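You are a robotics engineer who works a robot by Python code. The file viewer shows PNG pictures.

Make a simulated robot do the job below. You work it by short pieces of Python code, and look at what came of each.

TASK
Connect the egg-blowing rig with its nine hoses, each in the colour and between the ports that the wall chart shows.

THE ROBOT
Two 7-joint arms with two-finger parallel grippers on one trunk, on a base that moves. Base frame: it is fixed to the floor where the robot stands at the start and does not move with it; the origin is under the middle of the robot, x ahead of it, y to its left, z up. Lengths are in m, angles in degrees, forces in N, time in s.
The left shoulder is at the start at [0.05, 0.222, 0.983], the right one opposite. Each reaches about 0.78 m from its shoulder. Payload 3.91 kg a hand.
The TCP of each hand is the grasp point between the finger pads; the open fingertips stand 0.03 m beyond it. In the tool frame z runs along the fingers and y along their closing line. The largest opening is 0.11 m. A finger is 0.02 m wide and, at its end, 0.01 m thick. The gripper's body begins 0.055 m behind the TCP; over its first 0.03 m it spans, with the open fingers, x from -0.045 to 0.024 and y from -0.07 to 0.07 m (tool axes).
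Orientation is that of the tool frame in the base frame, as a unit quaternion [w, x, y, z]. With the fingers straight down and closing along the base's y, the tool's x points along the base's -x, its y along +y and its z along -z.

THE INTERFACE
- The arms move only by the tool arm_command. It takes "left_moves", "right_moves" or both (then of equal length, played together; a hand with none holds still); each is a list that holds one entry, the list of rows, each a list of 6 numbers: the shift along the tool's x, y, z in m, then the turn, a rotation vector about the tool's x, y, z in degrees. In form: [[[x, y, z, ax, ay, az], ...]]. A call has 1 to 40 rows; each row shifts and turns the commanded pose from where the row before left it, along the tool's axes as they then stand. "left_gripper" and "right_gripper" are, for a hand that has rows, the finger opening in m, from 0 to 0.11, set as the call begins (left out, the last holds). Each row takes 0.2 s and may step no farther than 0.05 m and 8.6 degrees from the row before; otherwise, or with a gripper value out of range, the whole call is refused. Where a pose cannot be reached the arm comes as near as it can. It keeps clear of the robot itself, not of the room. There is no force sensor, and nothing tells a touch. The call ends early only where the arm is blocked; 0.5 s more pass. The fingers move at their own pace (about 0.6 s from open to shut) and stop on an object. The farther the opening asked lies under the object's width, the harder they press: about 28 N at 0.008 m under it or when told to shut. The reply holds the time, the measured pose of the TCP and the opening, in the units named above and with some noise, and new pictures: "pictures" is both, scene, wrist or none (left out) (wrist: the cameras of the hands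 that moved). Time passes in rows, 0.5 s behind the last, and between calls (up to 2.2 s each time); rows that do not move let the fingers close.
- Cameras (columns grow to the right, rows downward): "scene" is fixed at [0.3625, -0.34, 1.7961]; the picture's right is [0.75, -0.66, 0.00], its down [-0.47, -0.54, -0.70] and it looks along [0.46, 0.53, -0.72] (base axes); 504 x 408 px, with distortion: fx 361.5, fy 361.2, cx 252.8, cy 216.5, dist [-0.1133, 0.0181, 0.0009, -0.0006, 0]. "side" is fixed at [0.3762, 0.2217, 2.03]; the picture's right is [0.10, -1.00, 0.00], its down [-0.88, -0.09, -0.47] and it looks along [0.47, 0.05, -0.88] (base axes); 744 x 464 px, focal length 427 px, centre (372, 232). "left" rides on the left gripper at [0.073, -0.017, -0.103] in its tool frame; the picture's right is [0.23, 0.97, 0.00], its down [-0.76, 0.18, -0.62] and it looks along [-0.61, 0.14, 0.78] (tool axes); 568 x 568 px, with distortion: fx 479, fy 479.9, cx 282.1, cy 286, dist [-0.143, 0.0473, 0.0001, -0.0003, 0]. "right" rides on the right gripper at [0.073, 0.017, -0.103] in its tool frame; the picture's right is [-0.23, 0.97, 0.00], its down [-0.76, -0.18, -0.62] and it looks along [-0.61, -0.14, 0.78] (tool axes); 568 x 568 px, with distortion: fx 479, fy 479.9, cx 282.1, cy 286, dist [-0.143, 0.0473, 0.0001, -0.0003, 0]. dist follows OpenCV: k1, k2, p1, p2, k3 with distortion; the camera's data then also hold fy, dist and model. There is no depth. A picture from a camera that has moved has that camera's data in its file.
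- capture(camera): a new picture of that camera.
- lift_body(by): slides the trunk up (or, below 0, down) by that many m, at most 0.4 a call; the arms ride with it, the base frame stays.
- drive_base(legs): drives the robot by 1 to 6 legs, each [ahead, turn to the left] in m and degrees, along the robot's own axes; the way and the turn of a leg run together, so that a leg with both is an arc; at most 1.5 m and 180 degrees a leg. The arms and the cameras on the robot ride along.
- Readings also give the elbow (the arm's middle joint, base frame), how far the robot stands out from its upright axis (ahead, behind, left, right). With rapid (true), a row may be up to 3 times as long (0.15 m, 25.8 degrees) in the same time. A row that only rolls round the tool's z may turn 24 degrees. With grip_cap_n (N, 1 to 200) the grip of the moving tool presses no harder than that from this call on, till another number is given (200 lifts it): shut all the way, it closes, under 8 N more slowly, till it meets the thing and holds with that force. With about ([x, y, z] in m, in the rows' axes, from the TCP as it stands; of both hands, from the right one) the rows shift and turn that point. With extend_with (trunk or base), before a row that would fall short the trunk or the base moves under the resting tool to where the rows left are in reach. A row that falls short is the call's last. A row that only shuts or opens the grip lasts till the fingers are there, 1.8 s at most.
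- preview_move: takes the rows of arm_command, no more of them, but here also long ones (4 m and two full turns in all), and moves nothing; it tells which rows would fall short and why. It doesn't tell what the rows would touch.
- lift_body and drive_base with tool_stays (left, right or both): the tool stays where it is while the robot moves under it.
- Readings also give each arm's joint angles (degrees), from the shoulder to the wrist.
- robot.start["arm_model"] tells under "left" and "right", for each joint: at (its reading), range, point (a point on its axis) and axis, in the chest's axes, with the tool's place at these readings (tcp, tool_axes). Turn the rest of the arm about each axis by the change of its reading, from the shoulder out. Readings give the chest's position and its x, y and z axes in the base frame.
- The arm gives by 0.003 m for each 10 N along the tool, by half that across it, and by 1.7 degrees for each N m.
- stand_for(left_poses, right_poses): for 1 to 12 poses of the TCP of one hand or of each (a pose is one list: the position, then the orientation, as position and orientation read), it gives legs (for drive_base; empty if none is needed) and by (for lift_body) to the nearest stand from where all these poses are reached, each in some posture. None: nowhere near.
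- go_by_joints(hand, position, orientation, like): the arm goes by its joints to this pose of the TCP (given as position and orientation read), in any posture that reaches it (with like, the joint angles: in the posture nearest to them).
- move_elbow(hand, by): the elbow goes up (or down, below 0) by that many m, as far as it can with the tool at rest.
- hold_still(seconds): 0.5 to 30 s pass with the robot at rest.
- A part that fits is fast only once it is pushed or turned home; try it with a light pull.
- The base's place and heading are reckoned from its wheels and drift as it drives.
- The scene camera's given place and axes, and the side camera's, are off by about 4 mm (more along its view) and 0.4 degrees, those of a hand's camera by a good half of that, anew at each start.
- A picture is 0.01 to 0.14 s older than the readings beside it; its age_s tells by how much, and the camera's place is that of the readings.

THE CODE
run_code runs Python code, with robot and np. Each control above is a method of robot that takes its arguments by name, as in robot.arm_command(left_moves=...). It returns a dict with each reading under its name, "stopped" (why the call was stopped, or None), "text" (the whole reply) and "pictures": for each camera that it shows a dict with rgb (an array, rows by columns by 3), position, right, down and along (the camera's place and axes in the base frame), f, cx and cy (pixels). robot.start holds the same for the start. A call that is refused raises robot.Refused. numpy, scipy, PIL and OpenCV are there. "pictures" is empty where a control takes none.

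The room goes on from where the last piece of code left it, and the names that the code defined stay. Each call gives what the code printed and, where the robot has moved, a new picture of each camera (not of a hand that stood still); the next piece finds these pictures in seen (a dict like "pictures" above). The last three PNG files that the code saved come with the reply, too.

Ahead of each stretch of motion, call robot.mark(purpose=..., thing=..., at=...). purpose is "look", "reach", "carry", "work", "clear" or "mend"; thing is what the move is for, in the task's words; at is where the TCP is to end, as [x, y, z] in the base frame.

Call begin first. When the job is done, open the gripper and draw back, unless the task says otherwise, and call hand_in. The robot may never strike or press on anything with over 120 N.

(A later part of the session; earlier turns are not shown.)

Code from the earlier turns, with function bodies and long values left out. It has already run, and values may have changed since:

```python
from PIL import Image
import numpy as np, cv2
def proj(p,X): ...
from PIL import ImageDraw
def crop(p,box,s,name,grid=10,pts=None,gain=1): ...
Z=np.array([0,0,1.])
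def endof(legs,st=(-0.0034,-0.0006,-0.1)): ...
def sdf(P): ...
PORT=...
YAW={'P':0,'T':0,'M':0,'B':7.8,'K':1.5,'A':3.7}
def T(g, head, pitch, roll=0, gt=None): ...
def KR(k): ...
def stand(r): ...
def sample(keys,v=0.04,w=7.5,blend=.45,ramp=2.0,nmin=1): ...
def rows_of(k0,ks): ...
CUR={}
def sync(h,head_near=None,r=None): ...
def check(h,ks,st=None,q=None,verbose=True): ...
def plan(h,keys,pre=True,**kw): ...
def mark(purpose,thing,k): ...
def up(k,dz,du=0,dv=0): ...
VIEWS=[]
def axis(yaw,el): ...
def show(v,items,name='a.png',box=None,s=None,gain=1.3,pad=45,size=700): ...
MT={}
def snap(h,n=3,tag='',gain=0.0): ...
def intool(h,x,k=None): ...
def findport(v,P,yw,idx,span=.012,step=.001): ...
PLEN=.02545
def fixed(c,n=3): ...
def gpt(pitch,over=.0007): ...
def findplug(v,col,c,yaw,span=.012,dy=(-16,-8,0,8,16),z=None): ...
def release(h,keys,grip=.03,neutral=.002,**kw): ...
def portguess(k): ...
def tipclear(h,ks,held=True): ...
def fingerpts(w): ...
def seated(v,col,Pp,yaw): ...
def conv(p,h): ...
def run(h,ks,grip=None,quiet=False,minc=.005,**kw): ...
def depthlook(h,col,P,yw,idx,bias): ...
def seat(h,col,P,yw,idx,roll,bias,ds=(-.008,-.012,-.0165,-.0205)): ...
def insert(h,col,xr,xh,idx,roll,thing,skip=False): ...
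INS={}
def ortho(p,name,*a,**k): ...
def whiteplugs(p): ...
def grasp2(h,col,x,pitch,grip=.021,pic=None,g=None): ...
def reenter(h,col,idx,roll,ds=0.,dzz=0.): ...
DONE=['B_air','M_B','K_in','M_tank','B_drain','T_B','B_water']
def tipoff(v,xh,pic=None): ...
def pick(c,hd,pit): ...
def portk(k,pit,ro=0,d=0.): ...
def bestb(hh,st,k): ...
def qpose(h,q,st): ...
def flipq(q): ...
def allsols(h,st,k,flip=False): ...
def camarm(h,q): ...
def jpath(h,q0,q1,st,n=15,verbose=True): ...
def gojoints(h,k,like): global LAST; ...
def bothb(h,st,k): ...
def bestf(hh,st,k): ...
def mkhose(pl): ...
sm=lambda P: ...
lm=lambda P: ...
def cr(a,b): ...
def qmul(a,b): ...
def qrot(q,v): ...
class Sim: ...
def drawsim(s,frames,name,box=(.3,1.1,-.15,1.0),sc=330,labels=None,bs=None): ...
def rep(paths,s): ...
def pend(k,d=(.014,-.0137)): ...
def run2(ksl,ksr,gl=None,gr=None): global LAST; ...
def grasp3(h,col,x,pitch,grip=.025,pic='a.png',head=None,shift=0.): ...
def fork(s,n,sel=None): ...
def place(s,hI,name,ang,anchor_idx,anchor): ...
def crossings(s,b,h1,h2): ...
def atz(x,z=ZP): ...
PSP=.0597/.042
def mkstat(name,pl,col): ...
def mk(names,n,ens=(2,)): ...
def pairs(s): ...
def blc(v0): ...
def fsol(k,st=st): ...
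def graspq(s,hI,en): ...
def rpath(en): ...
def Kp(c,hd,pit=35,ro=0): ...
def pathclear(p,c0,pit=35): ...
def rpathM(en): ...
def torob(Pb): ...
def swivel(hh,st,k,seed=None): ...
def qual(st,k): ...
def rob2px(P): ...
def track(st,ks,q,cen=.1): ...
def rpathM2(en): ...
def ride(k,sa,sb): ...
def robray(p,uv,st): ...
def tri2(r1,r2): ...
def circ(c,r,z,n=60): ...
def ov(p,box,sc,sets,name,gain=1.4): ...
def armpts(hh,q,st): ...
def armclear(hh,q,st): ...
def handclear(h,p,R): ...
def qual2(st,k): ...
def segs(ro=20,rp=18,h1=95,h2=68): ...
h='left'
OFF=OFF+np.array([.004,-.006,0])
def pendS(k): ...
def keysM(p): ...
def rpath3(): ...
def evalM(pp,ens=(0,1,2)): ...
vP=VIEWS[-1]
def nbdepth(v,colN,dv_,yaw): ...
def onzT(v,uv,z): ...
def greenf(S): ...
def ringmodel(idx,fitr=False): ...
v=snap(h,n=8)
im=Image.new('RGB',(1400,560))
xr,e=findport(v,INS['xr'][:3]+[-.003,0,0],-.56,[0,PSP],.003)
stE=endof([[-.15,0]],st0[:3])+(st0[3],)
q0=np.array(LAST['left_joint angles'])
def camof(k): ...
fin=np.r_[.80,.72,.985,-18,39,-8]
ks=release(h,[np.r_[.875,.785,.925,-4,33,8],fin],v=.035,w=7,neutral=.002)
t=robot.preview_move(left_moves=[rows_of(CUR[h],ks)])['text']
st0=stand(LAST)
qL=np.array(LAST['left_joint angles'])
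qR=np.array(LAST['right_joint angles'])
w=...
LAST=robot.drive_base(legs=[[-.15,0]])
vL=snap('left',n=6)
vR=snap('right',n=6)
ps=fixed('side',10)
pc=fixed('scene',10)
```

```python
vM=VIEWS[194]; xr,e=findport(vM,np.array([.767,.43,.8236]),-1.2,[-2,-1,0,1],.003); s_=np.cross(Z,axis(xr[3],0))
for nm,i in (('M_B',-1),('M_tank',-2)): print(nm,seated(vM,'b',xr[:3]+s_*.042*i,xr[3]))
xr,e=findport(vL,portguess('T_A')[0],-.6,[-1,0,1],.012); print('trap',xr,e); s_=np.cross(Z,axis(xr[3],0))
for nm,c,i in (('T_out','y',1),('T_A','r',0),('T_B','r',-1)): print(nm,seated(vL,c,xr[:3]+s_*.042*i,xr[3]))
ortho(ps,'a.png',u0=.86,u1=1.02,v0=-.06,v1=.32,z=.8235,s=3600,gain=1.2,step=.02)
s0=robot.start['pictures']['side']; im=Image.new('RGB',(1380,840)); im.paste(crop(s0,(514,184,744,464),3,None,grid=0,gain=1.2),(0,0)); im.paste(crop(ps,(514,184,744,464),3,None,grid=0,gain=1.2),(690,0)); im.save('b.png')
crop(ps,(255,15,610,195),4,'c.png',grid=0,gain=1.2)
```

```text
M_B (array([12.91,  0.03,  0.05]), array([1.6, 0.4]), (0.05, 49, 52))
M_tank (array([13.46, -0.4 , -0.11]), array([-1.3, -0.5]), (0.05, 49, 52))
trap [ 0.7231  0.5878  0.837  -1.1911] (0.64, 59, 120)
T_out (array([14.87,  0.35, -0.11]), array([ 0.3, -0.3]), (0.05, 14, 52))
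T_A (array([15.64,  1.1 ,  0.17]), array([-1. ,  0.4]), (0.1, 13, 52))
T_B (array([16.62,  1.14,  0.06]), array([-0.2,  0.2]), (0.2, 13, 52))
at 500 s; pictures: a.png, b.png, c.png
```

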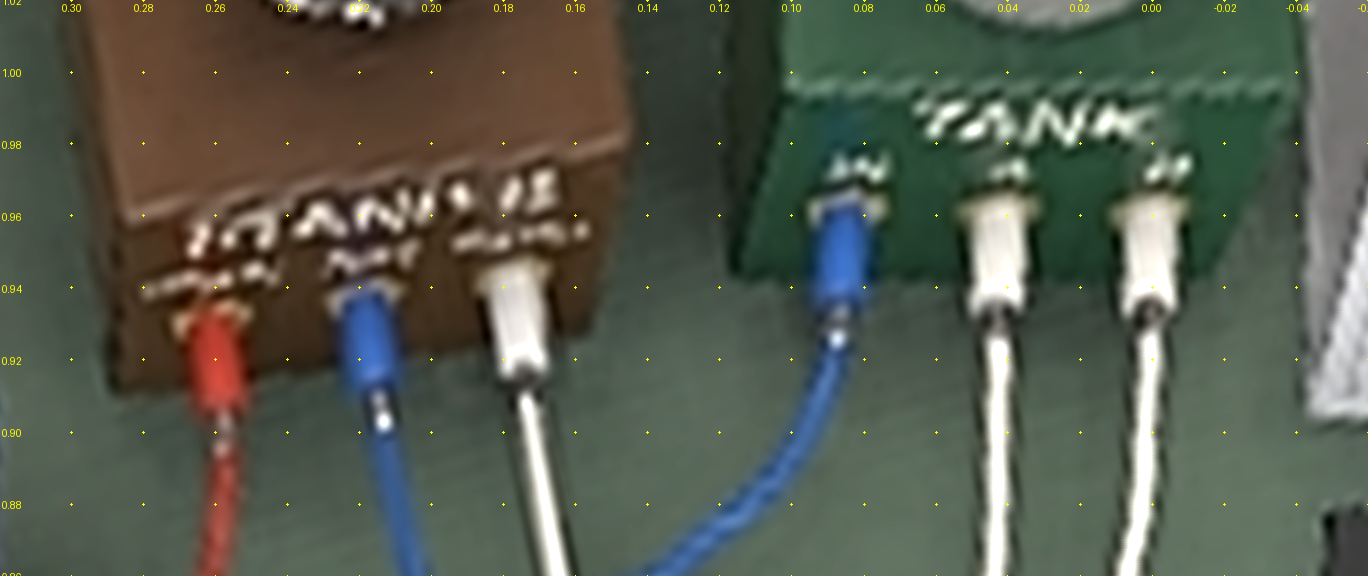

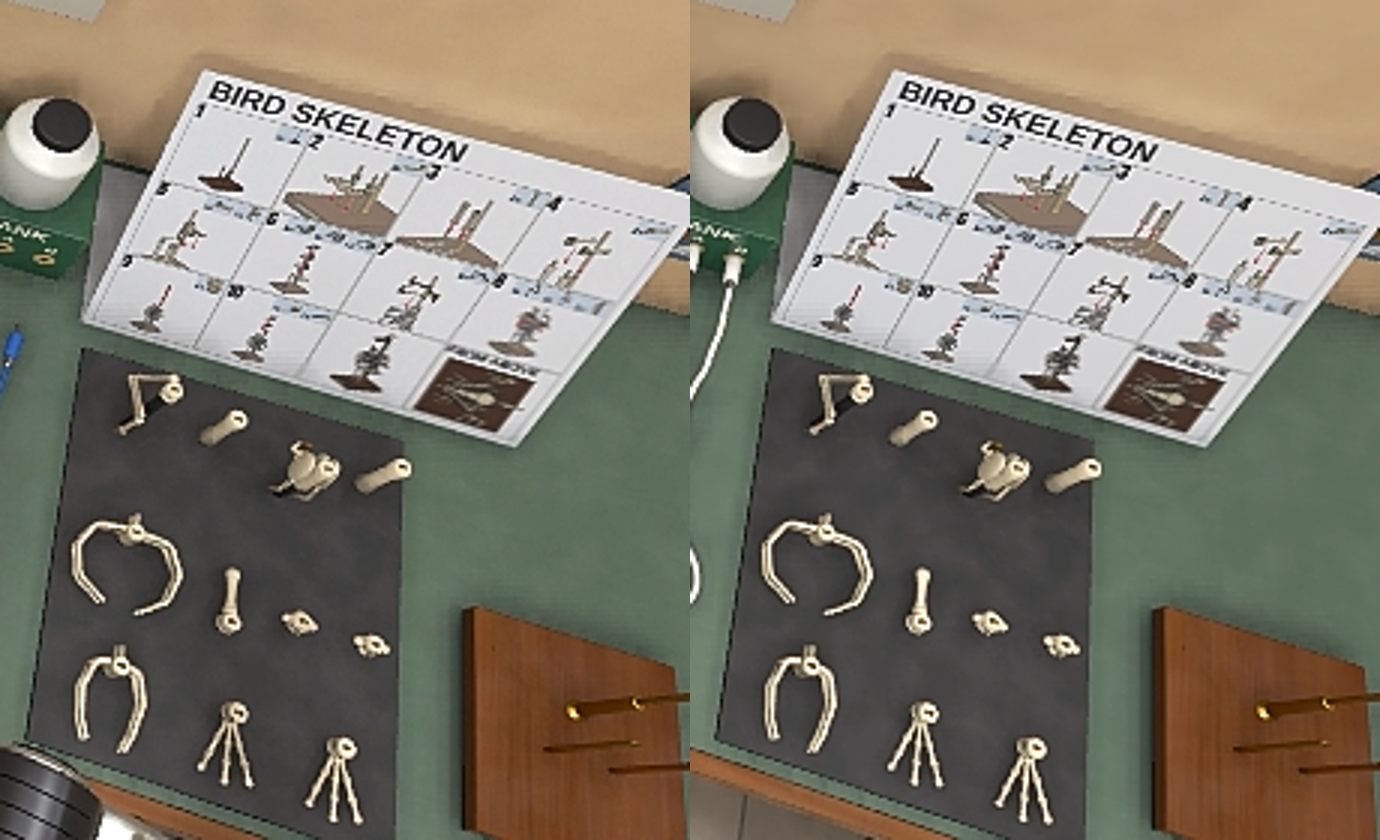

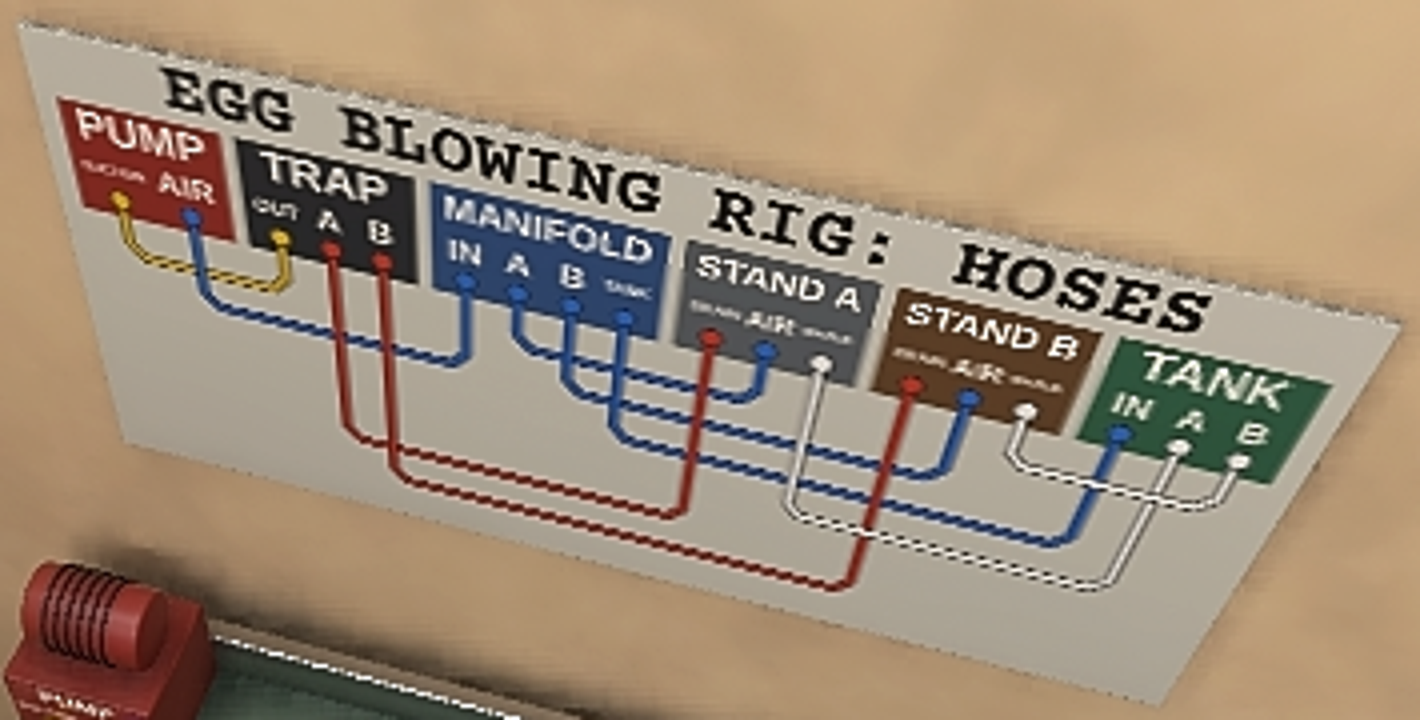

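```python
im=Image.new('RGB',(1500,1150))
im.paste(crop(VIEWS[200],(240,150,568,250),4.5,None,gain=1.8),(0,0))
im.paste(crop(vP,(380,175,568,260),7.9,None,gain=1.8),(0,460)); im.save('a.png')
for i,v_ in enumerate(VIEWS):
    Pb=np.array([.7661,.388,.8235]); 
    if np.linalg.norm(v_['position']-Pb)<.24:
        a=proj(v_,Pb)[0] if proj(v_,Pb).ndim>1 else proj(v_,Pb)
        if 30<a[0]<545 and 20<a[1]<260: print(i,v_['h'],np.round(a),np.round(v_['cmd'],3),v_['w'],np.round(v_['err'][:3]*1e3,1))
```

```text
19 right [247.  85.] [  0.711   0.391   0.848  -0.156  32.746 -15.083] 0.0126 [ 1.9 -0.7  2.9]
20 right [247.  85.] [  0.711   0.391   0.848  -0.156  32.746 -15.083] 0.0126 [ 0.5 -0.2  0.9]
21 right [256. 122.] [  0.723   0.392   0.847  -1.272  33.05  -15.   ] 0.0126 [-1.2  1.4  0. ]
22 right [261. 149.] [  0.732   0.392   0.847  -1.272  33.05  -15.   ] 0.0126 [-2.6  1.1  0.7]
23 right [270. 197.] [  0.747   0.392   0.847  -1.272  33.05  -15.   ] 0.0126 [-8.5  1.6  1.7]
24 right [265. 172.] [  0.739   0.392   0.847  -1.559  33.059 -15.   ] 0.0126 [-0.8  0.7  1.5]
37 right [117.  89.] [  0.711   0.36    0.841  -1.959  33.163 -33.028] 0.0124 [ 0.5  4.9 -0.3]
38 right [117.  89.] [  0.711   0.36    0.841  -1.959  33.163 -33.028] 0.0124 [ 0.2  1.5 -0.1]
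39 right [123.  97.] [  0.713   0.356   0.839  -0.514  43.001 -37.   ] 0.0124 [-1.3  0.3  0. ]
40 right [131. 132.] [  0.723   0.358   0.841  -0.514  43.001 -37.   ] 0.0122 [-5.3 -1.1 -0.3]
41 right [134. 116.] [  0.718   0.359   0.841  -0.514  43.001 -37.   ] 0.0122 [-0.9 -1.6 -1.2]
42 right [140. 118.] [  0.718   0.361   0.842  -0.514  43.001 -37.   ] 0.0122 [-0.6 -3.7 -1.6]
43 right [142. 136.] [  0.723   0.361   0.842  -0.514  43.001 -37.   ] 0.0122 [-1.8 -0.9  0.5]
44 right [142. 180.] [  0.738   0.358   0.839  -0.514  43.001 -37.   ] 0.0122 [-11.5   0.2   2. ]
45 right [145. 186.] [  0.739   0.36    0.841  -0.514  43.001 -37.   ] 0.0122 [-12.2  -1.2   0.3]
46 right [138. 153.] [  0.73    0.358   0.839  -0.514  43.001 -37.   ] 0.0137 [-1.1 -2.7  0.3]
47 right [142. 190.] [  0.74    0.358   0.839  -0.514  43.001 -37.   ] 0.0127 [-8.8 -1.3 -0.5]
48 right [143. 201.] [  0.743   0.358   0.839  -0.514  43.001 -37.   ] 0.0127 [-10.7  -1.7  -0.5]
49 right [139. 158.] [  0.731   0.358   0.839  -0.514  43.001 -37.   ] 0.0127 [ 1.8 -2.3 -0.5]
192 left [417. 121.] [ 0.711  0.431  0.846 -1.909 36.843 -0.053] 0.0125 [ 0.   0.  -1.2]
193 left [417. 121.] [ 0.711  0.431  0.846 -1.909 36.843 -0.053] 0.0125 [ 0.   0.1 -0.3]
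194 left [417. 121.] [ 0.711  0.431  0.846 -1.909 36.843 -0.053] 0.0125 [ 0.   0.1 -0.3]
195 left [411. 156.] [ 0.722  0.431  0.847 -1.163 37.057  0.   ] 0.0125 [-1.3 -0.9 -0.8]
196 left [409. 179.] [ 0.73   0.431  0.847 -1.163 37.057  0.   ] 0.0125 [-5.9 -0.7  0.9]
197 left [411. 179.] [ 0.73   0.431  0.846 -1.163 37.057  0.   ] 0.0125 [-3.9 -1.  -0.6]
198 left [402. 226.] [ 0.746  0.431  0.846 -1.163 37.057  0.   ] 0.0125 [-9.1 -0.7 -0.1]
199 left [401. 233.] [ 0.748  0.431  0.846 -1.163 37.057  0.   ] 0.0125 [-11.4  -0.3   0.5]
200 left [407. 199.] [ 0.737  0.431  0.846 -1.163 37.057  0.   ] 0.0125 [-0.4 -0.8 -0.9]
at 500 s; pictures: a.png
```

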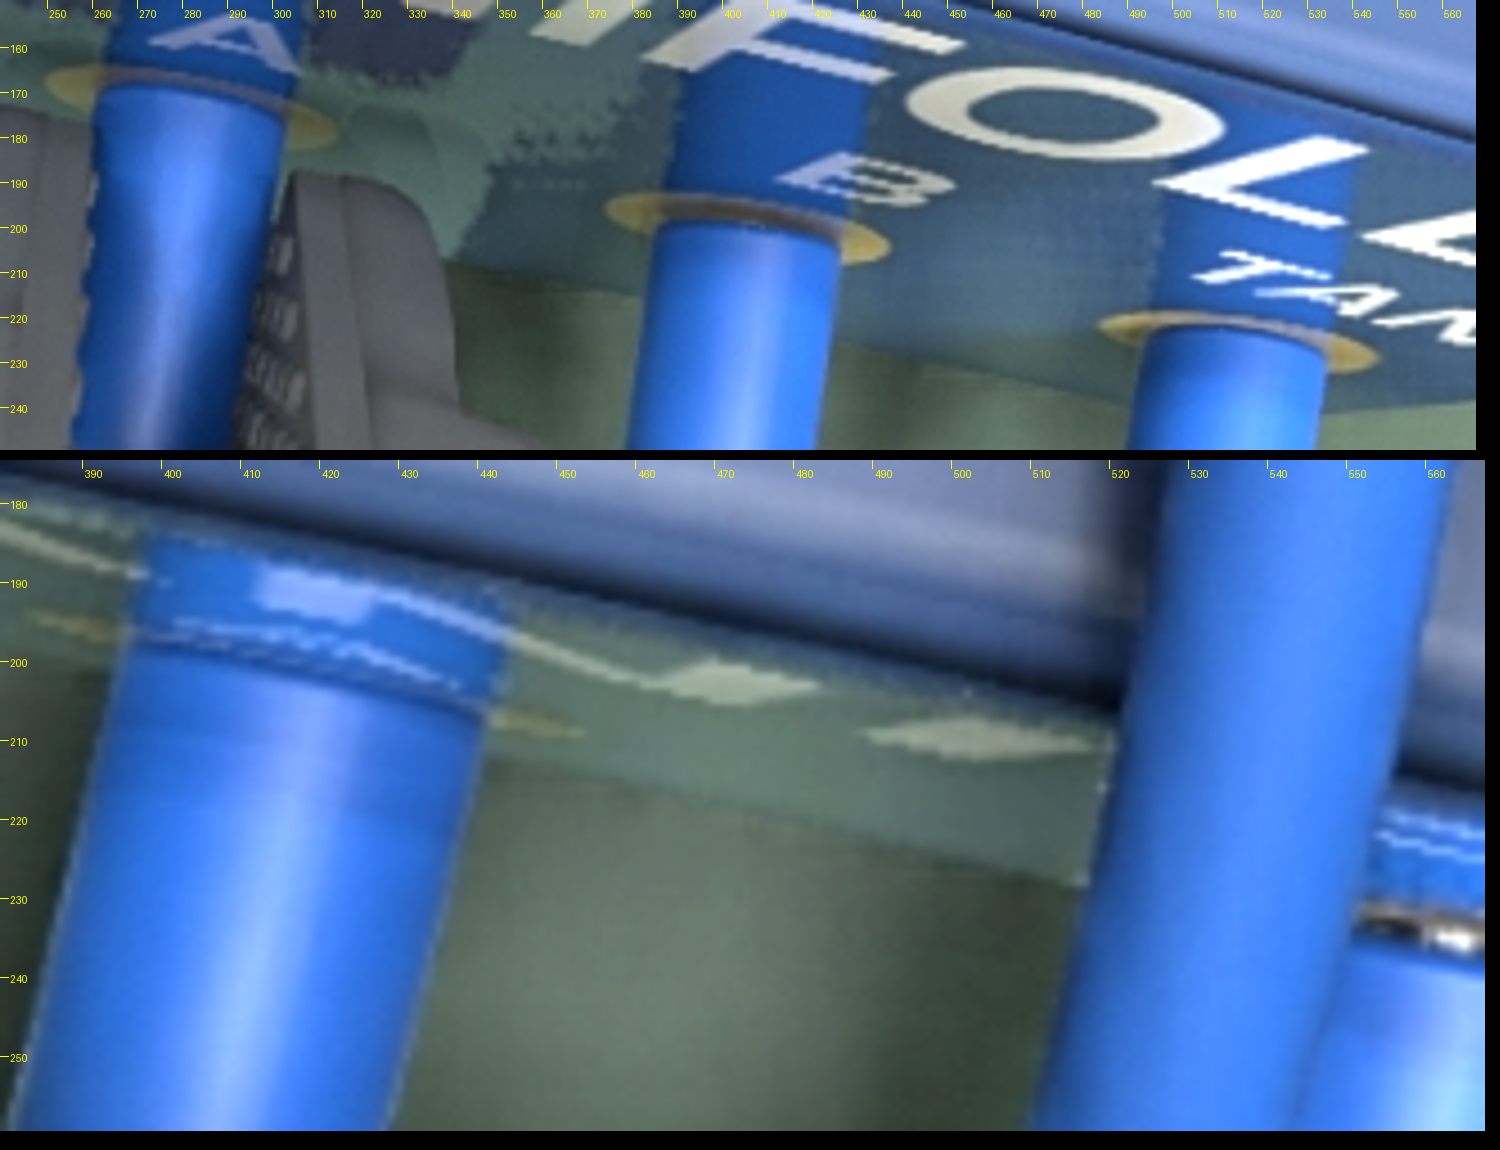

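```python
G={'P':['P_air','P_suc'],'T':['T_B','T_A','T_out'],'M':['M_tank','M_B','M_A','M_in'],'B':['B_water','B_air','B_drain'],'K':['K_B','K_A','K_in'],'A':['A_water','A_air','A_drain']}
def nearest(v):
    best=None
    for k in PORT:
        Pq=np.r_[PORT[k][:2],.8235]; tip=v['cmd'][:3]+KR(v['cmd'])@[0,0,.028]+axis(v['cmd'][3],0)*.015; d=np.linalg.norm(tip-Pq)
        if best is None or d<best[0]: best=(d,k)
    return best
seq=[]
for i,v_ in enumerate(VIEWS):
    d,k=nearest(v_)
    if d<.045 and abs((v_['cmd'][3]+180)%360-180)<20: seq.append((i,k,v_['h'][0],np.round(RTn,1) if False else round(float(v_['err'][:3]@axis(v_['cmd'][3],0))*1e3,1)))
from itertools import groupby
last={}
for k,g_ in groupby(seq,key=lambda a:a[1]):
    g_=list(g_); print(k,g_[0][2],[(a[0],a[3]) for a in g_]); last[k]=g_[-1][0]
im=Image.new('RGB',(1500,1260))
for j,(k,i) in enumerate(last.items()):
    c=crop(VIEWS[i],(235,140,335,200) if VIEWS[i]['h']=='left' else (220,145,320,205),3.7,None,gain=1.8,grid=0); ImageDraw.Draw(c).text((3,3),k+' %d'%i,fill=(255,255,0)); im.paste(c,(j%4*375,j//4*250))
im.save('a.png')
```

```text
B_air r [(8, 1.1), (9, 2.1), (10, -4.0), (11, 1.5), (12, 0.0), (13, -2.5), (14, -4.5), (15, 3.4)]
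M_B r [(19, 1.9), (20, 0.5), (21, -1.3), (22, -2.6), (23, -8.5), (24, -0.8)]
K_in r [(28, -0.4), (29, -0.1), (30, 1.4), (31, 0.0), (32, -4.6), (33, 2.2)]
K_B r [(34, 3.0)]
M_tank r [(37, 0.4), (38, 0.1), (39, -1.3), (40, -5.3), (41, -0.9), (42, -0.6), (43, -1.8), (44, -11.5), (45, -12.2), (46, -1.1), (47, -8.8), (48, -10.6), (49, 1.8)]
B_drain r [(56, -0.4), (57, -0.1), (58, 0.6), (59, -0.8), (60, -6.7), (61, 1.5)]
T_B r [(67, 2.1), (68, 0.6), (69, 0.3), (70, -0.8), (71, -6.6), (72, 2.8)]
B_water r [(85, -2.0), (86, -0.6), (87, -1.3), (88, -0.4), (89, -5.1), (90, -1.5), (91, -7.1), (92, 1.2)]
K_B r [(97, -1.1), (98, -0.3), (99, -1.5), (100, -1.8), (101, -7.2), (102, -9.3), (103, 1.7)]
K_A r [(107, 0.3), (108, 0.1), (109, 0.2), (110, 1.2), (111, -1.4), (112, -7.4), (113, -9.7), (114, -11.3), (115, 1.4)]
A_water r [(130, -0.0), (131, -0.0), (132, -1.7), (133, -5.8), (134, -3.4), (135, -6.8), (136, 0.8)]
T_A l [(142, -0.3), (143, -0.1), (144, -0.1), (145, 0.0), (146, -1.1), (147, -6.4), (148, -8.5), (149, -11.6), (150, 2.5)]
A_drain l [(154, 0.6), (155, 0.2), (157, 0.2), (158, 0.2), (159, 0.7), (160, -1.3), (161, -6.9), (162, -6.9), (163, 2.5)]
T_out l [(170, 1.3), (171, 0.4), (172, 1.0), (173, -0.9), (174, -6.0), (175, 1.4)]
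P_suc l [(181, 0.5), (182, 0.2), (183, -1.8), (184, -1.3), (185, -3.0), (186, -8.2), (187, 1.9)]
M_A l [(192, 0.0), (193, -0.0), (194, -0.0), (195, -1.3), (196, -5.9), (197, -3.9), (198, -9.1), (199, -11.4), (200, -0.4)]
A_air l [(204, 1.1), (205, 0.4), (206, 0.6), (207, 0.5), (208, 0.1), (209, -0.7), (210, -7.1), (211, -9.7), (212, -9.7), (213, 1.7)]
M_in l [(219, -3.4), (220, -1.0), (221, -1.0), (222, -1.0), (223, -1.0), (224, -1.0), (225, 0.1), (226, -0.5), (227, -6.6), (228, -8.7), (229, -11.8), (230, 3.6)]
P_air l [(234, -1.2), (235, -0.4), (236, -0.4), (237, 0.8), (238, -3.5), (239, -4.3), (240, -0.1), (241, -5.6), (242, 2.6), (243, 2.6)]
at 500 s; pictures: a.png
```

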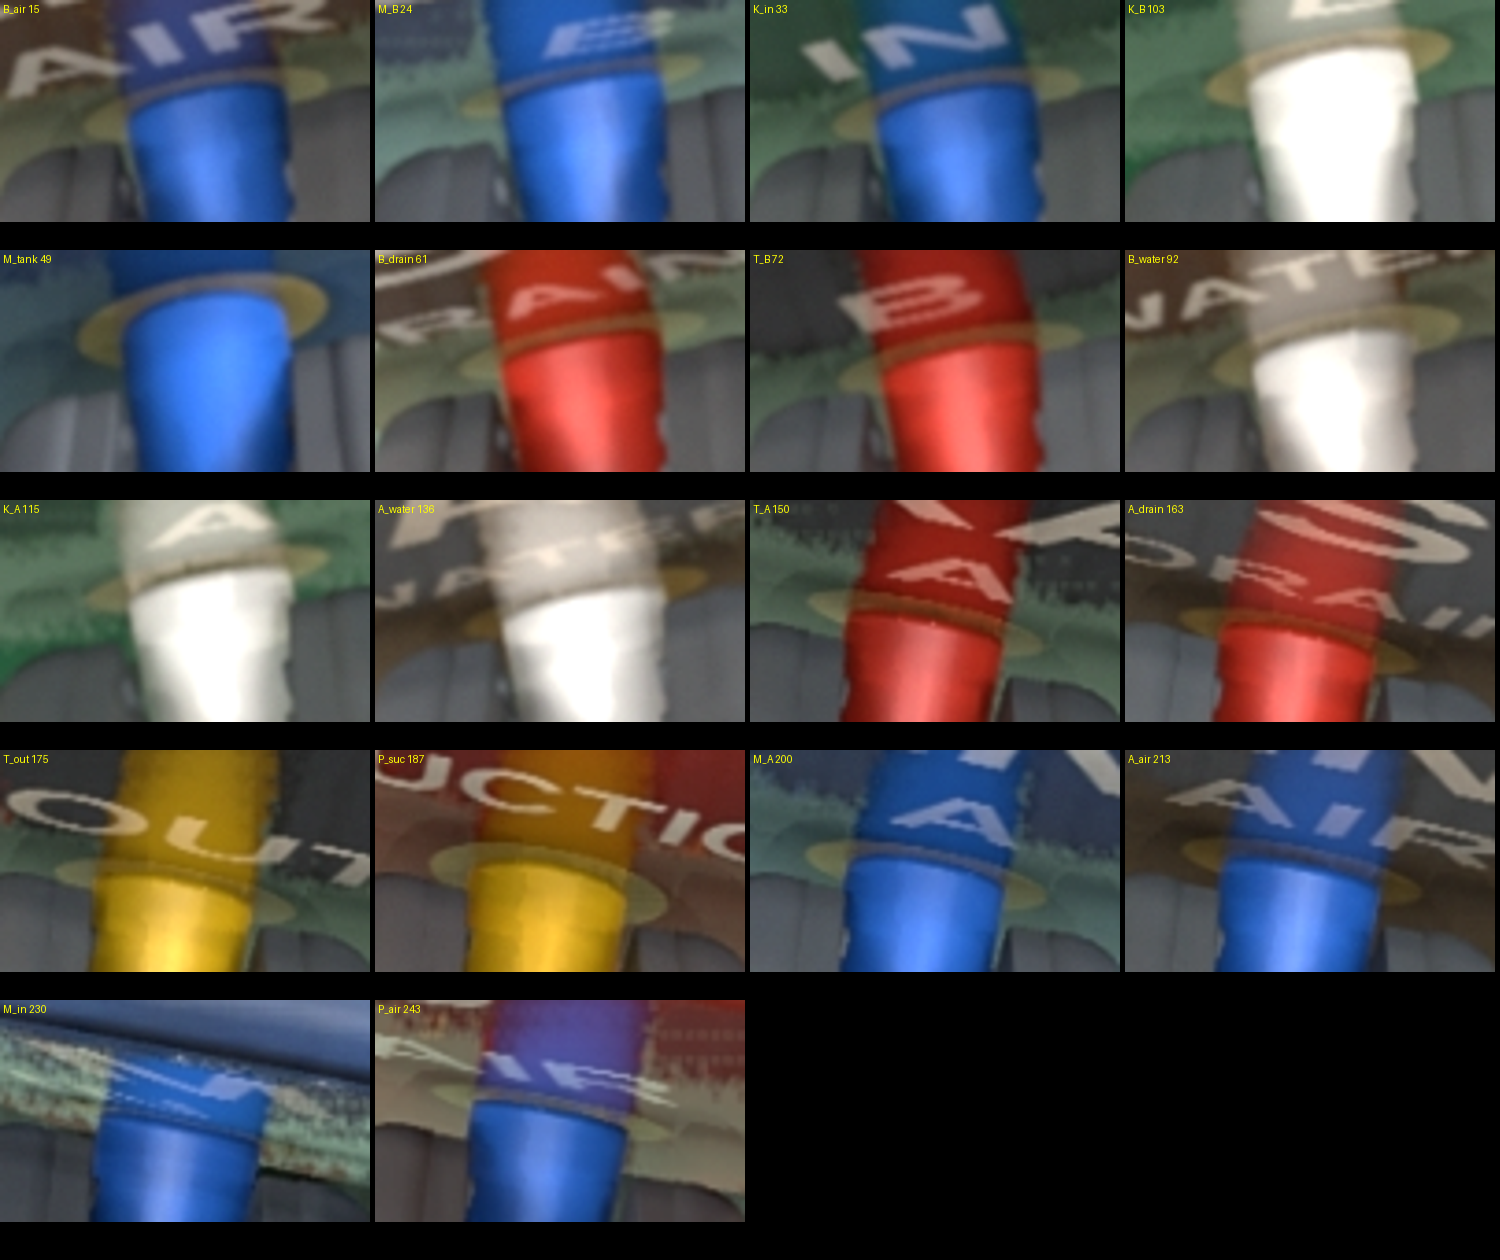

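```python
COL=dict(P_suc='y',P_air='b',T_out='y',T_A='r',T_B='r',M_in='b',M_A='b',M_B='b',M_tank='b',B_drain='r',B_air='b',B_water='w',K_in='b',K_A='w',K_B='w',A_drain='r',A_air='b',A_water='w')
def neigh(i,k):
    v_=VIEWS[i]; g=G[k[0]]; j=g.index(k); idx=[a-j for a in range(len(g))]; P0=np.r_[PORT[k][:2]+[.003,-.003],.8235]
    xr,e=findport(v_,P0,YAW[k[0]],idx,.014); s_=np.cross(Z,axis(xr[3],0)); out=[]
    for kk,a in zip(g,idx):
        if kk==k or kk not in DONE[:DONE.index(k)]: continue
        r=seated(v_,COL[kk],xr[:3]+s_*.042*a,xr[3]); out.append('%s %.2f %s'%(kk,r[0][0],r[2]))
    print(i,k,np.round(xr,4),e,out)
for i,k in ((37,'M_tank'),(39,'M_tank'),(41,'M_tank'),(49,'M_tank'),(192,'M_A'),(195,'M_A'),(200,'M_A'),(56,'B_drain'),(85,'B_water'),(87,'B_water'),(92,'B_water'),(97,'K_B'),(107,'K_A'),(110,'K_A'),(115,'K_A'),(142,'T_A'),(170,'T_out'),(172,'T_out'),(175,'T_out'),(154,'A_drain'),(204,'A_air'),(206,'A_air')):
    try: neigh(i,k)
    except Exception as ex: print(i,k,'ERR',ex)
im=Image.new('RGB',(1500,1300))
im.paste(crop(VIEWS[92],(0,130,330,250),4.5,None,gain=1.6,grid=0),(0,0)); im.paste(crop(VIEWS[115],(90,115,450,215),4.1,None,gain=1.6,grid=0),(0,545)); im.paste(crop(vL,(370,135,520,168),10,None,gain=1.6,grid=0),(0,960)); im.save('a.png')
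crop(vR,(0,45,150,145),9,'b.png',gain=1.3,grid=0)
```

```text
37 M_tank [ 0.7655  0.3421  0.8227 -1.5715] (0.05, 76, 160) ['M_B 13.12 (0.03, 48, 52)']
39 M_tank [ 0.7663  0.3433  0.8235 -0.6309] (0.16, 78, 160) ['M_B 12.83 (0.05, 50, 52)']
41 M_tank [ 0.7662  0.3465  0.8253 -1.1646] (0.06, 74, 160) ['M_B 12.80 (0.03, 50, 52)']
49 M_tank [ 0.7641  0.3466  0.8241 -1.1553] (0.1, 67, 160) ['M_B 12.87 (0.04, 49, 52)']
192 M_A [ 0.767   0.4302  0.8236 -1.1323] (0.09, 140, 160) ['M_tank 13.48 (0.06, 49, 52)', 'M_B 12.90 (0.05, 49, 52)']
195 M_A [ 0.7684  0.4304  0.8237 -0.8495] (0.16, 137, 160) ['M_tank 13.43 (0.04, 48, 52)', 'M_B 12.88 (0.05, 49, 52)']
200 M_A [ 0.782   0.429   0.8207 -1.2805] (1.34, 39, 160) ['M_tank 13.44 (0.18, 34, 52)', 'M_B 13.54 (0.26, 34, 52)']
56 B_drain [0.9281 0.2535 0.8234 7.2604] (0.05, 89, 120) ['B_air 13.52 (0.04, 50, 52)']
85 B_water [0.9393 0.1714 0.8243 7.2519] (0.06, 89, 120) ['B_air 13.44 (0.04, 51, 52)', 'B_drain 13.40 (0.07, 44, 52)']
87 B_water [0.9402 0.17   0.824  7.055 ] (0.13, 95, 120) ['B_air 13.56 (0.06, 49, 52)', 'B_drain 13.35 (0.03, 48, 52)']
92 B_water [0.9377 0.1703 0.8256 7.2102] (0.22, 82, 120) ['B_air 13.43 (0.04, 52, 52)', 'B_drain 13.23 (0.03, 50, 52)']
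97 K_B [ 0.9561 -0.0057  0.8241 -0.5976] (0.04, 93, 120) ['K_in 13.28 (0.03, 22, 52)']
107 K_A [ 0.9557  0.0358  0.8241 -0.4898] (0.07, 100, 120) ['K_B 13.31 (0.06, 50, 52)', 'K_in 13.31 (0.03, 49, 52)']
110 K_A [ 0.9562  0.0355  0.8258 -0.6668] (0.08, 96, 120) ['K_B 13.27 (0.04, 50, 52)', 'K_in 13.20 (0.03, 52, 52)']
115 K_A [ 0.9544  0.0358  0.8253 -0.581 ] (0.13, 77, 120) ['K_B 13.15 (0.11, 52, 52)', 'K_in 12.97 (0.04, 52, 52)']
142 T_A [ 0.715   0.5946  0.823  -0.4756] (0.09, 110, 120) ['T_B 13.37 (0.03, 50, 52)']
170 T_out [ 0.715   0.6368  0.8232 -0.3533] (0.11, 102, 120) ['T_B 13.30 (0.03, 49, 52)', 'T_A 13.22 (0.05, 48, 52)']
172 T_out [ 0.7157  0.6375  0.823  -0.3499] (0.12, 99, 120) ['T_B 13.21 (0.03, 52, 52)', 'T_A 13.21 (0.03, 50, 52)']
175 T_out [ 0.727   0.6414  0.8258 -0.7156] (1.13, 31, 120) ['T_B 15.39 (0.3, 34, 52)', 'T_A 15.37 (0.32, 5, 52)']
154 A_drain [0.5816 0.2956 0.8229 3.6717] (0.08, 110, 120) ['A_water 13.30 (0.37, 44, 52)']
204 A_air [0.5847 0.2549 0.8231 3.0483] (0.1, 101, 120) ['A_water 13.20 (0.09, 46, 52)', 'A_drain 13.32 (0.03, 50, 52)']
206 A_air [0.585  0.255  0.8216 2.57  ] (0.1, 98, 120) ['A_water 13.36 (0.11, 50, 52)', 'A_drain 13.31 (0.03, 49, 52)']
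at 500 s; pictures: a.png, b.png
```

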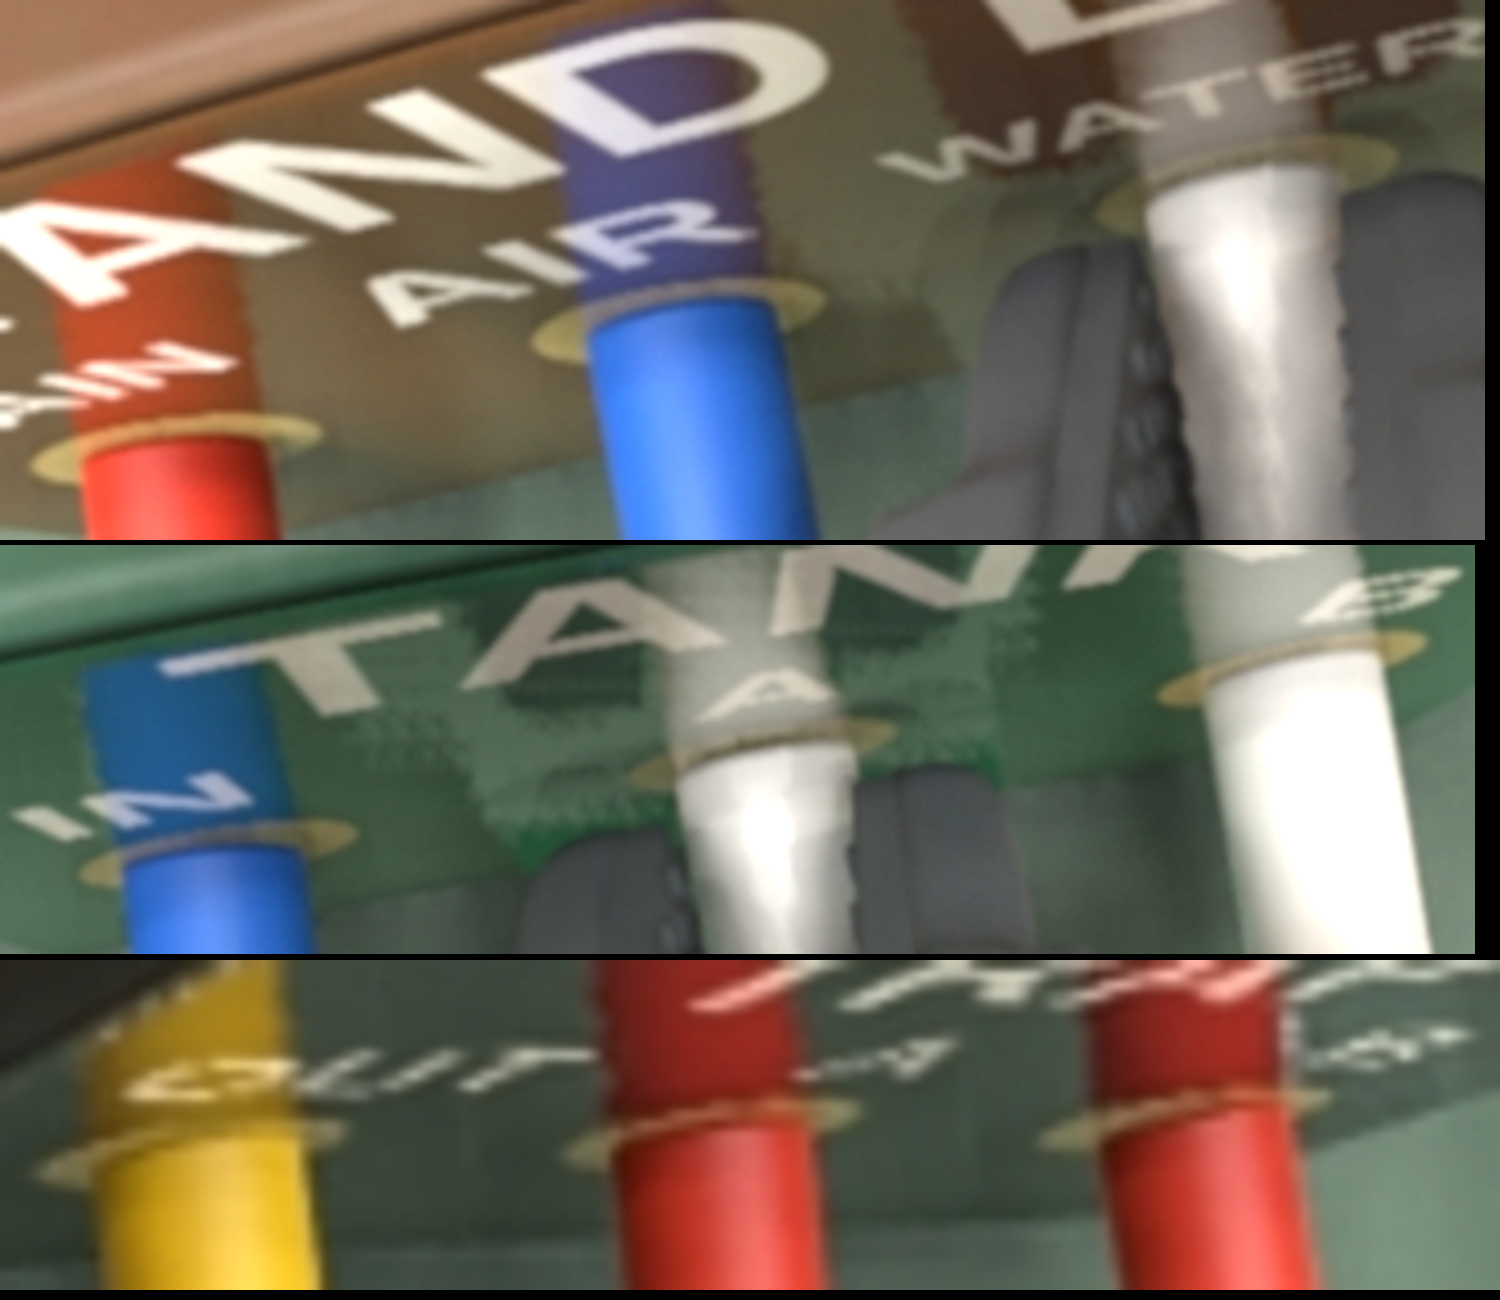

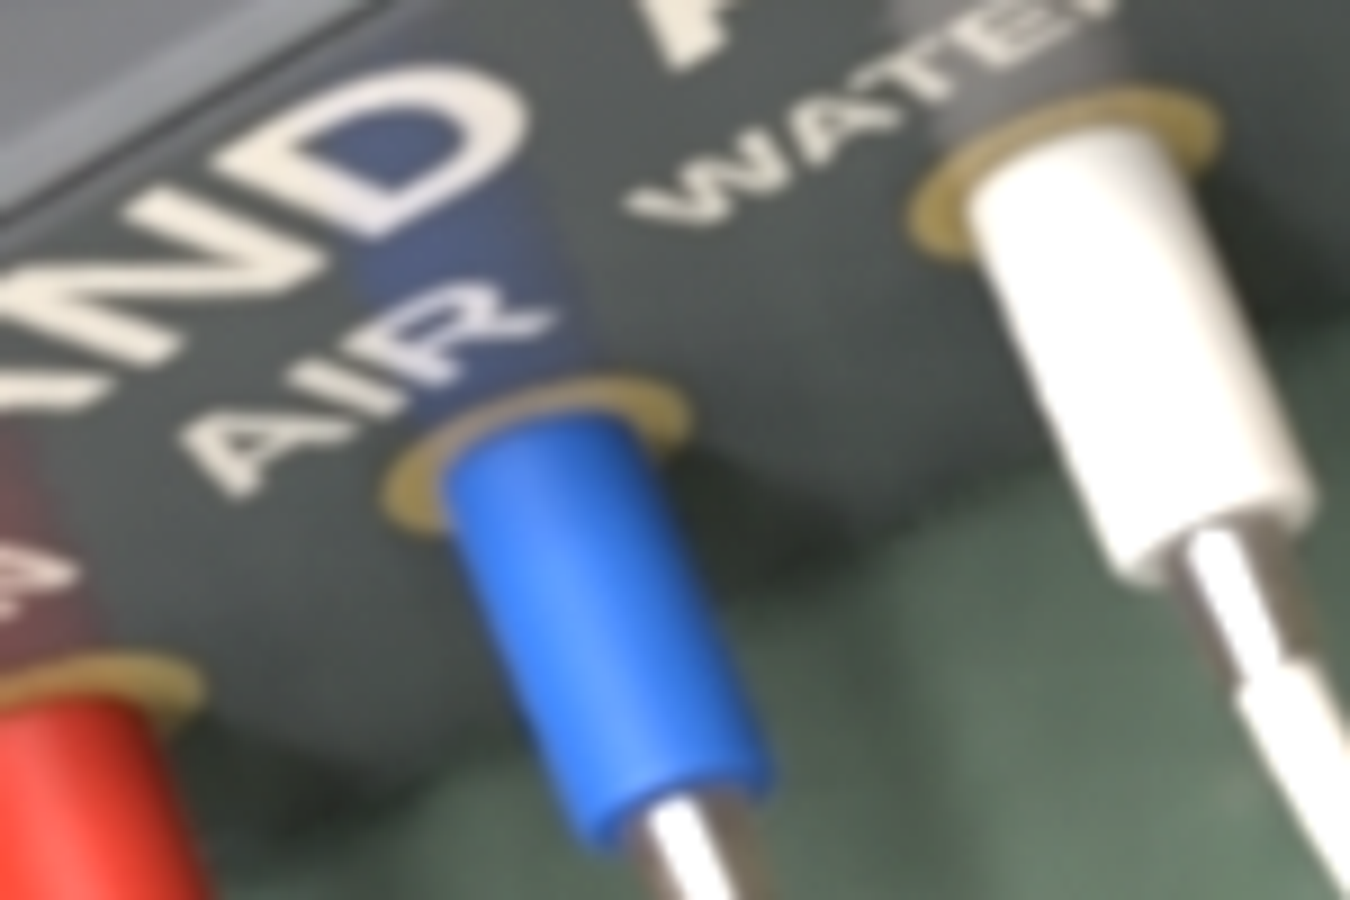

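```python
h='left'; st=stand(LAST); q0=np.array(LAST['left_joint angles'])
# drift after the last drive, from the trap's plugs in the hand camera
for kk in ('T_out','T_A','T_B'):
    xq,e,m_=findplug(vL,COL[kk],portguess(kk)[0]-[.013,0,0],-.6,.014,z=.8235); print(kk,np.round(xq[:4],4),np.round(xq[:3]-(portguess(kk)[0]-[.013,0,0]),4),e)
for pit in (30,33):
  for ro in (-8,-15):
    g=portk('M_B',pit,ro,.002); a_=-KR(g)[:,2]; pre=g.copy(); pre[:3]+=a_*.02+Z*.022
    keys=[np.r_[.645,.58,.97,-8,36,-9],up(g,.10,-.045,.025),pre]
    ks=sample([CUR[h]]+keys,v=.04); ks=np.vstack([ks,sample([pre,g],v=.02)]); Q,M=track(st,ks,q0,cen=.03)
    print(pit,ro,np.round(M.min(0)*[1,1e3,1]),np.round(Q[-1]),min(handclear(h,k[:3]-OFF,KR(k)) for k in ks),tipclear(h,ks[:-3],held=False))
```

```text
T_out [0.7027 0.6336 0.8226 0.9082] [-0.0032  0.0029 -0.0009] (0.02, 51, 52)
T_A [ 0.702   0.5923  0.8224 -2.0977] [-0.0035  0.0035 -0.0011] (0.03, 50, 52)
T_B [0.7009 0.5495 0.824  3.2962] [-0.0041  0.0027  0.0005] (0.04, 51, 52)
fingers/plug (0.008, 'M', 14)
30 -8 [ 15. 102.  50.] [  77.   12. -100.   62.   55.  -59.  -96.] (np.float64(0.0177644175605178), 'A:body') 0.008
fingers/plug (0.008, 'M', 14)
30 -15 [ 15. 105.  50.] [ 76.  16. -99.  66.  53. -53. -92.] (np.float64(0.027261023862998817), 'A:body') 0.008
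fingers/plug (0.009, 'M', 14)
33 -8 [15. 99. 50.] [  77.   12. -100.   64.   50.  -59.  -92.] (np.float64(0.016689360464603537), 'A:body') 0.009
fingers/plug (0.011, 'M', 13)
33 -15 [ 15. 109.  50.] [  76.   16. -100.   68.   48.  -53.  -87.] (np.float64(0.025649291655402553), 'A:body') 0.011
at 500 s; pictures: none, as the robot has not moved
```

```python
OFF=OFF+np.array([-.0035,.003,0]); pit,ro=33,-15
g=portk('M_B',pit,ro,.002); pre=g.copy(); pre[:3]+=-KR(g)[:,2]*.022+Z*.018
keys=[np.r_[.645,.58,.97,-8,36,-10],up(g,.10,-.045,.025),pre]
ks=plan(h,keys,v=.04,w=7,pre=False); assert tipclear(h,ks,held=False)>.009
t=robot.preview_move(left_moves=[rows_of(CUR[h],ks)])['text']; assert t.startswith('every'),t
mark('mend','blue hose plug at manifold port B, slipped out by half a millimetre',g); run(h,ks,grip=.025)
v=snap(h,gain=.7,n=5); print(np.round(v['err']*[1e3,1e3,1e3,1,1,1],1))
P,yw=portguess('M_B'); IDX=[-1,0,1]
xr,e=findport(v,P,-1.1,IDX,.008); print(xr,e); s_=np.cross(Z,axis(xr[3],0))
for nm,i in (('M_A',1),('M_B',0),('M_tank',-1)): print(nm,seated(v,'b',xr[:3]+s_*.042*i,xr[3]))
show(v,[a_[0] for a_ in ringmodel(IDX)(xr,v)],'a.png',size=1200,gain=1.6,pad=60)
```

```text
rows 13 hand (np.float64(0.051), 'M:body', 12) arm 0.123 margin 15 bad [] q [ 76.  21. -93.  78.  46. -61. -88.]
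fingers/plug (0.013, 'M', 12)
t=503.6 err mm [ 0.9 -0.6  0.3] deg [ 0.25 -0.04  0.2 ] w=0.0254 q=[84.8, 19.5, -105.5, 78.5, 52.6, -56.1, -81.7] zc=1.1554 stop=None
[ 0.3 -0.4  0.1  0.2  0.   0.3]
[ 0.765   0.386   0.8224 -1.542 ] (0.2, 88, 120)
M_A (array([13.37, -0.  , -0.34]), array([-0.3, -0.9]), (0.04, 40, 52))
M_B (array([12.6 , -0.02, -0.5 ]), array([ 1.6, -1.2]), (0.19, 51, 52))
M_tank (array([13.15, -0.04, -0.07]), array([-0.6, -0.2]), (0.06, 25, 52))
at 504 s; pictures: scene, left, side, a.png
```

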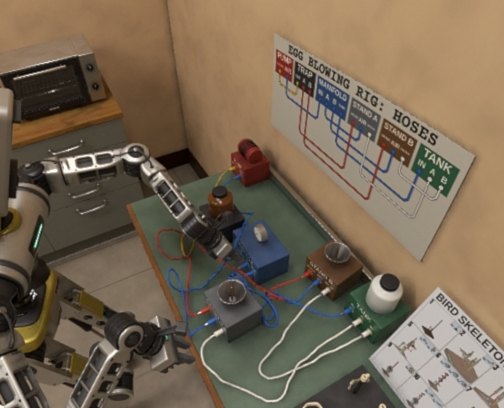

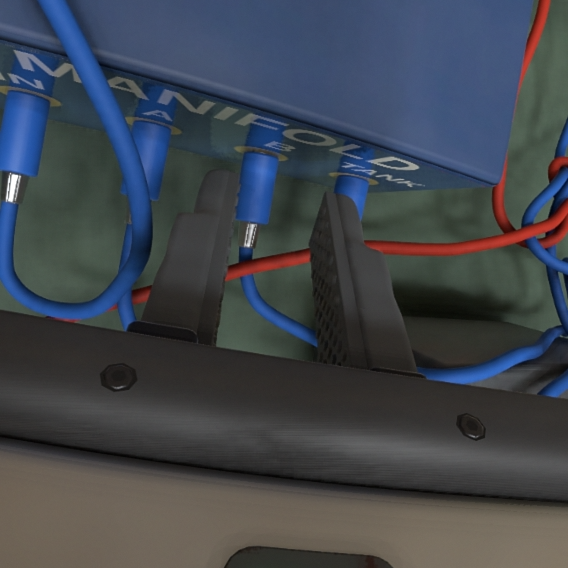

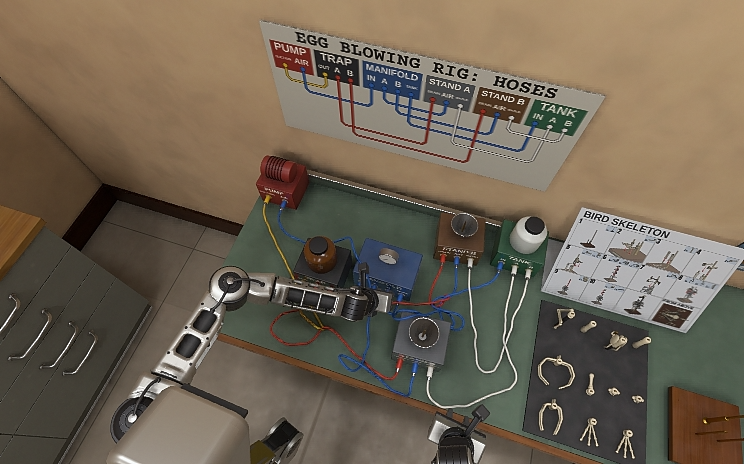

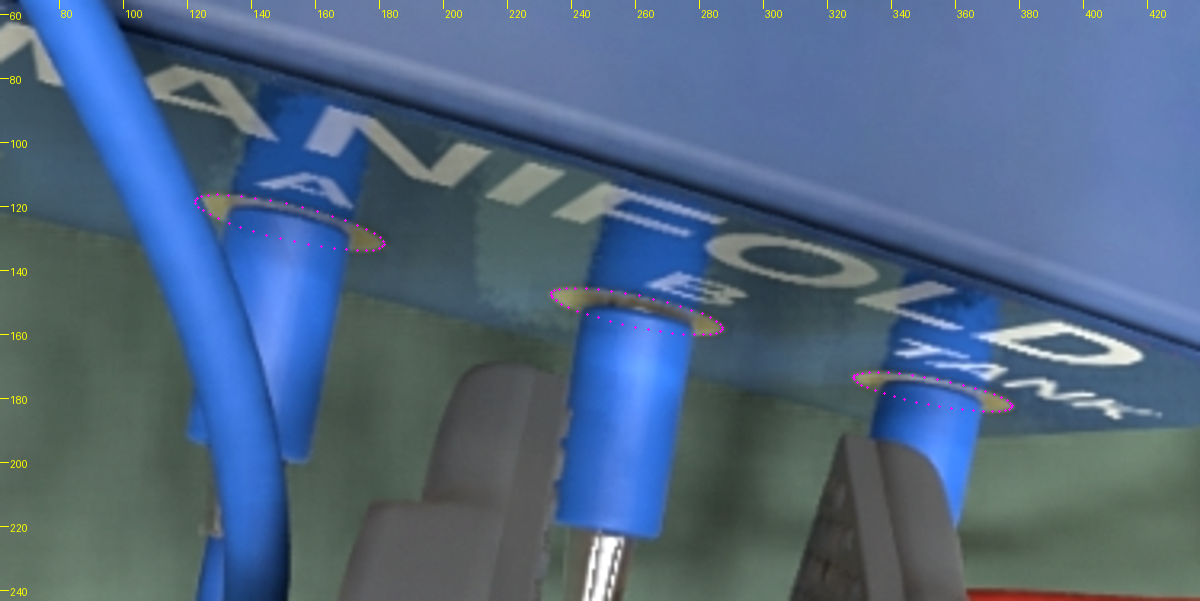

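```python
Pb=xr[:3].copy(); Pb[2]=.823; ywb=-1.3; n=axis(ywb,0)
g=T(Pb-n*(PLEN/2+.0007+.0015),ywb,pit,ro); mid=g.copy(); mid[:3]+=-KR(g)[:,2]*.008+Z*.005
ks=sample([CUR[h],mid,g],v=.014,w=4,blend=.3); check(h,ks); tipclear(h,ks,held=False)
run(h,ks)
v=snap(h,n=5); print(np.round(v['err']*[1e3,1e3,1e3,1,1,1],1))
xq,e,m_=findplug(v,'b',Pb-n*(PLEN/2+.0007),ywb,.004,dy=(0,),z=.823); c,a=intool(h,xq[:5]); print(xq,e,'in tool',c,a,'nominal',gpt(pit))
xr2,e=findport(v,Pb,ywb,IDX,.004); print(xr2,e)
show(v,[a_[0] for a_ in m_(xq,v)],'a.png',size=600,gain=1.6,pad=80)
```

```text
rows 5 hand (np.float64(0.027), 'A:body', 4) arm 0.107 margin 41 bad [] q [ 76.  18. -98.  72.  46. -55. -86.]
fingers/plug (0.004, 'M', 4)
t=504.9 err mm [0.5 0.1 0.1] deg [-0.17  0.3  -0.11] w=0.0254 q=[80.3, 17.1, -106.2, 71.7, 50.7, -51.5, -82.5] zc=1.1554 stop=None
[ 0.   0.4 -0.2 -0.1 -0.3 -0.2]
[0.7513 0.3859 0.8249 0.0926 0.0212 0.0067] (0.05, 52, 52) in tool [0.002  0.0009 0.0262] [ 0.842  -0.0234  0.5389] nominal [0.    0.    0.027]
[ 0.7652  0.3857  0.8237 -1.317 ] (0.14, 90, 120)
at 505 s; pictures: scene, left, side, a.png
```

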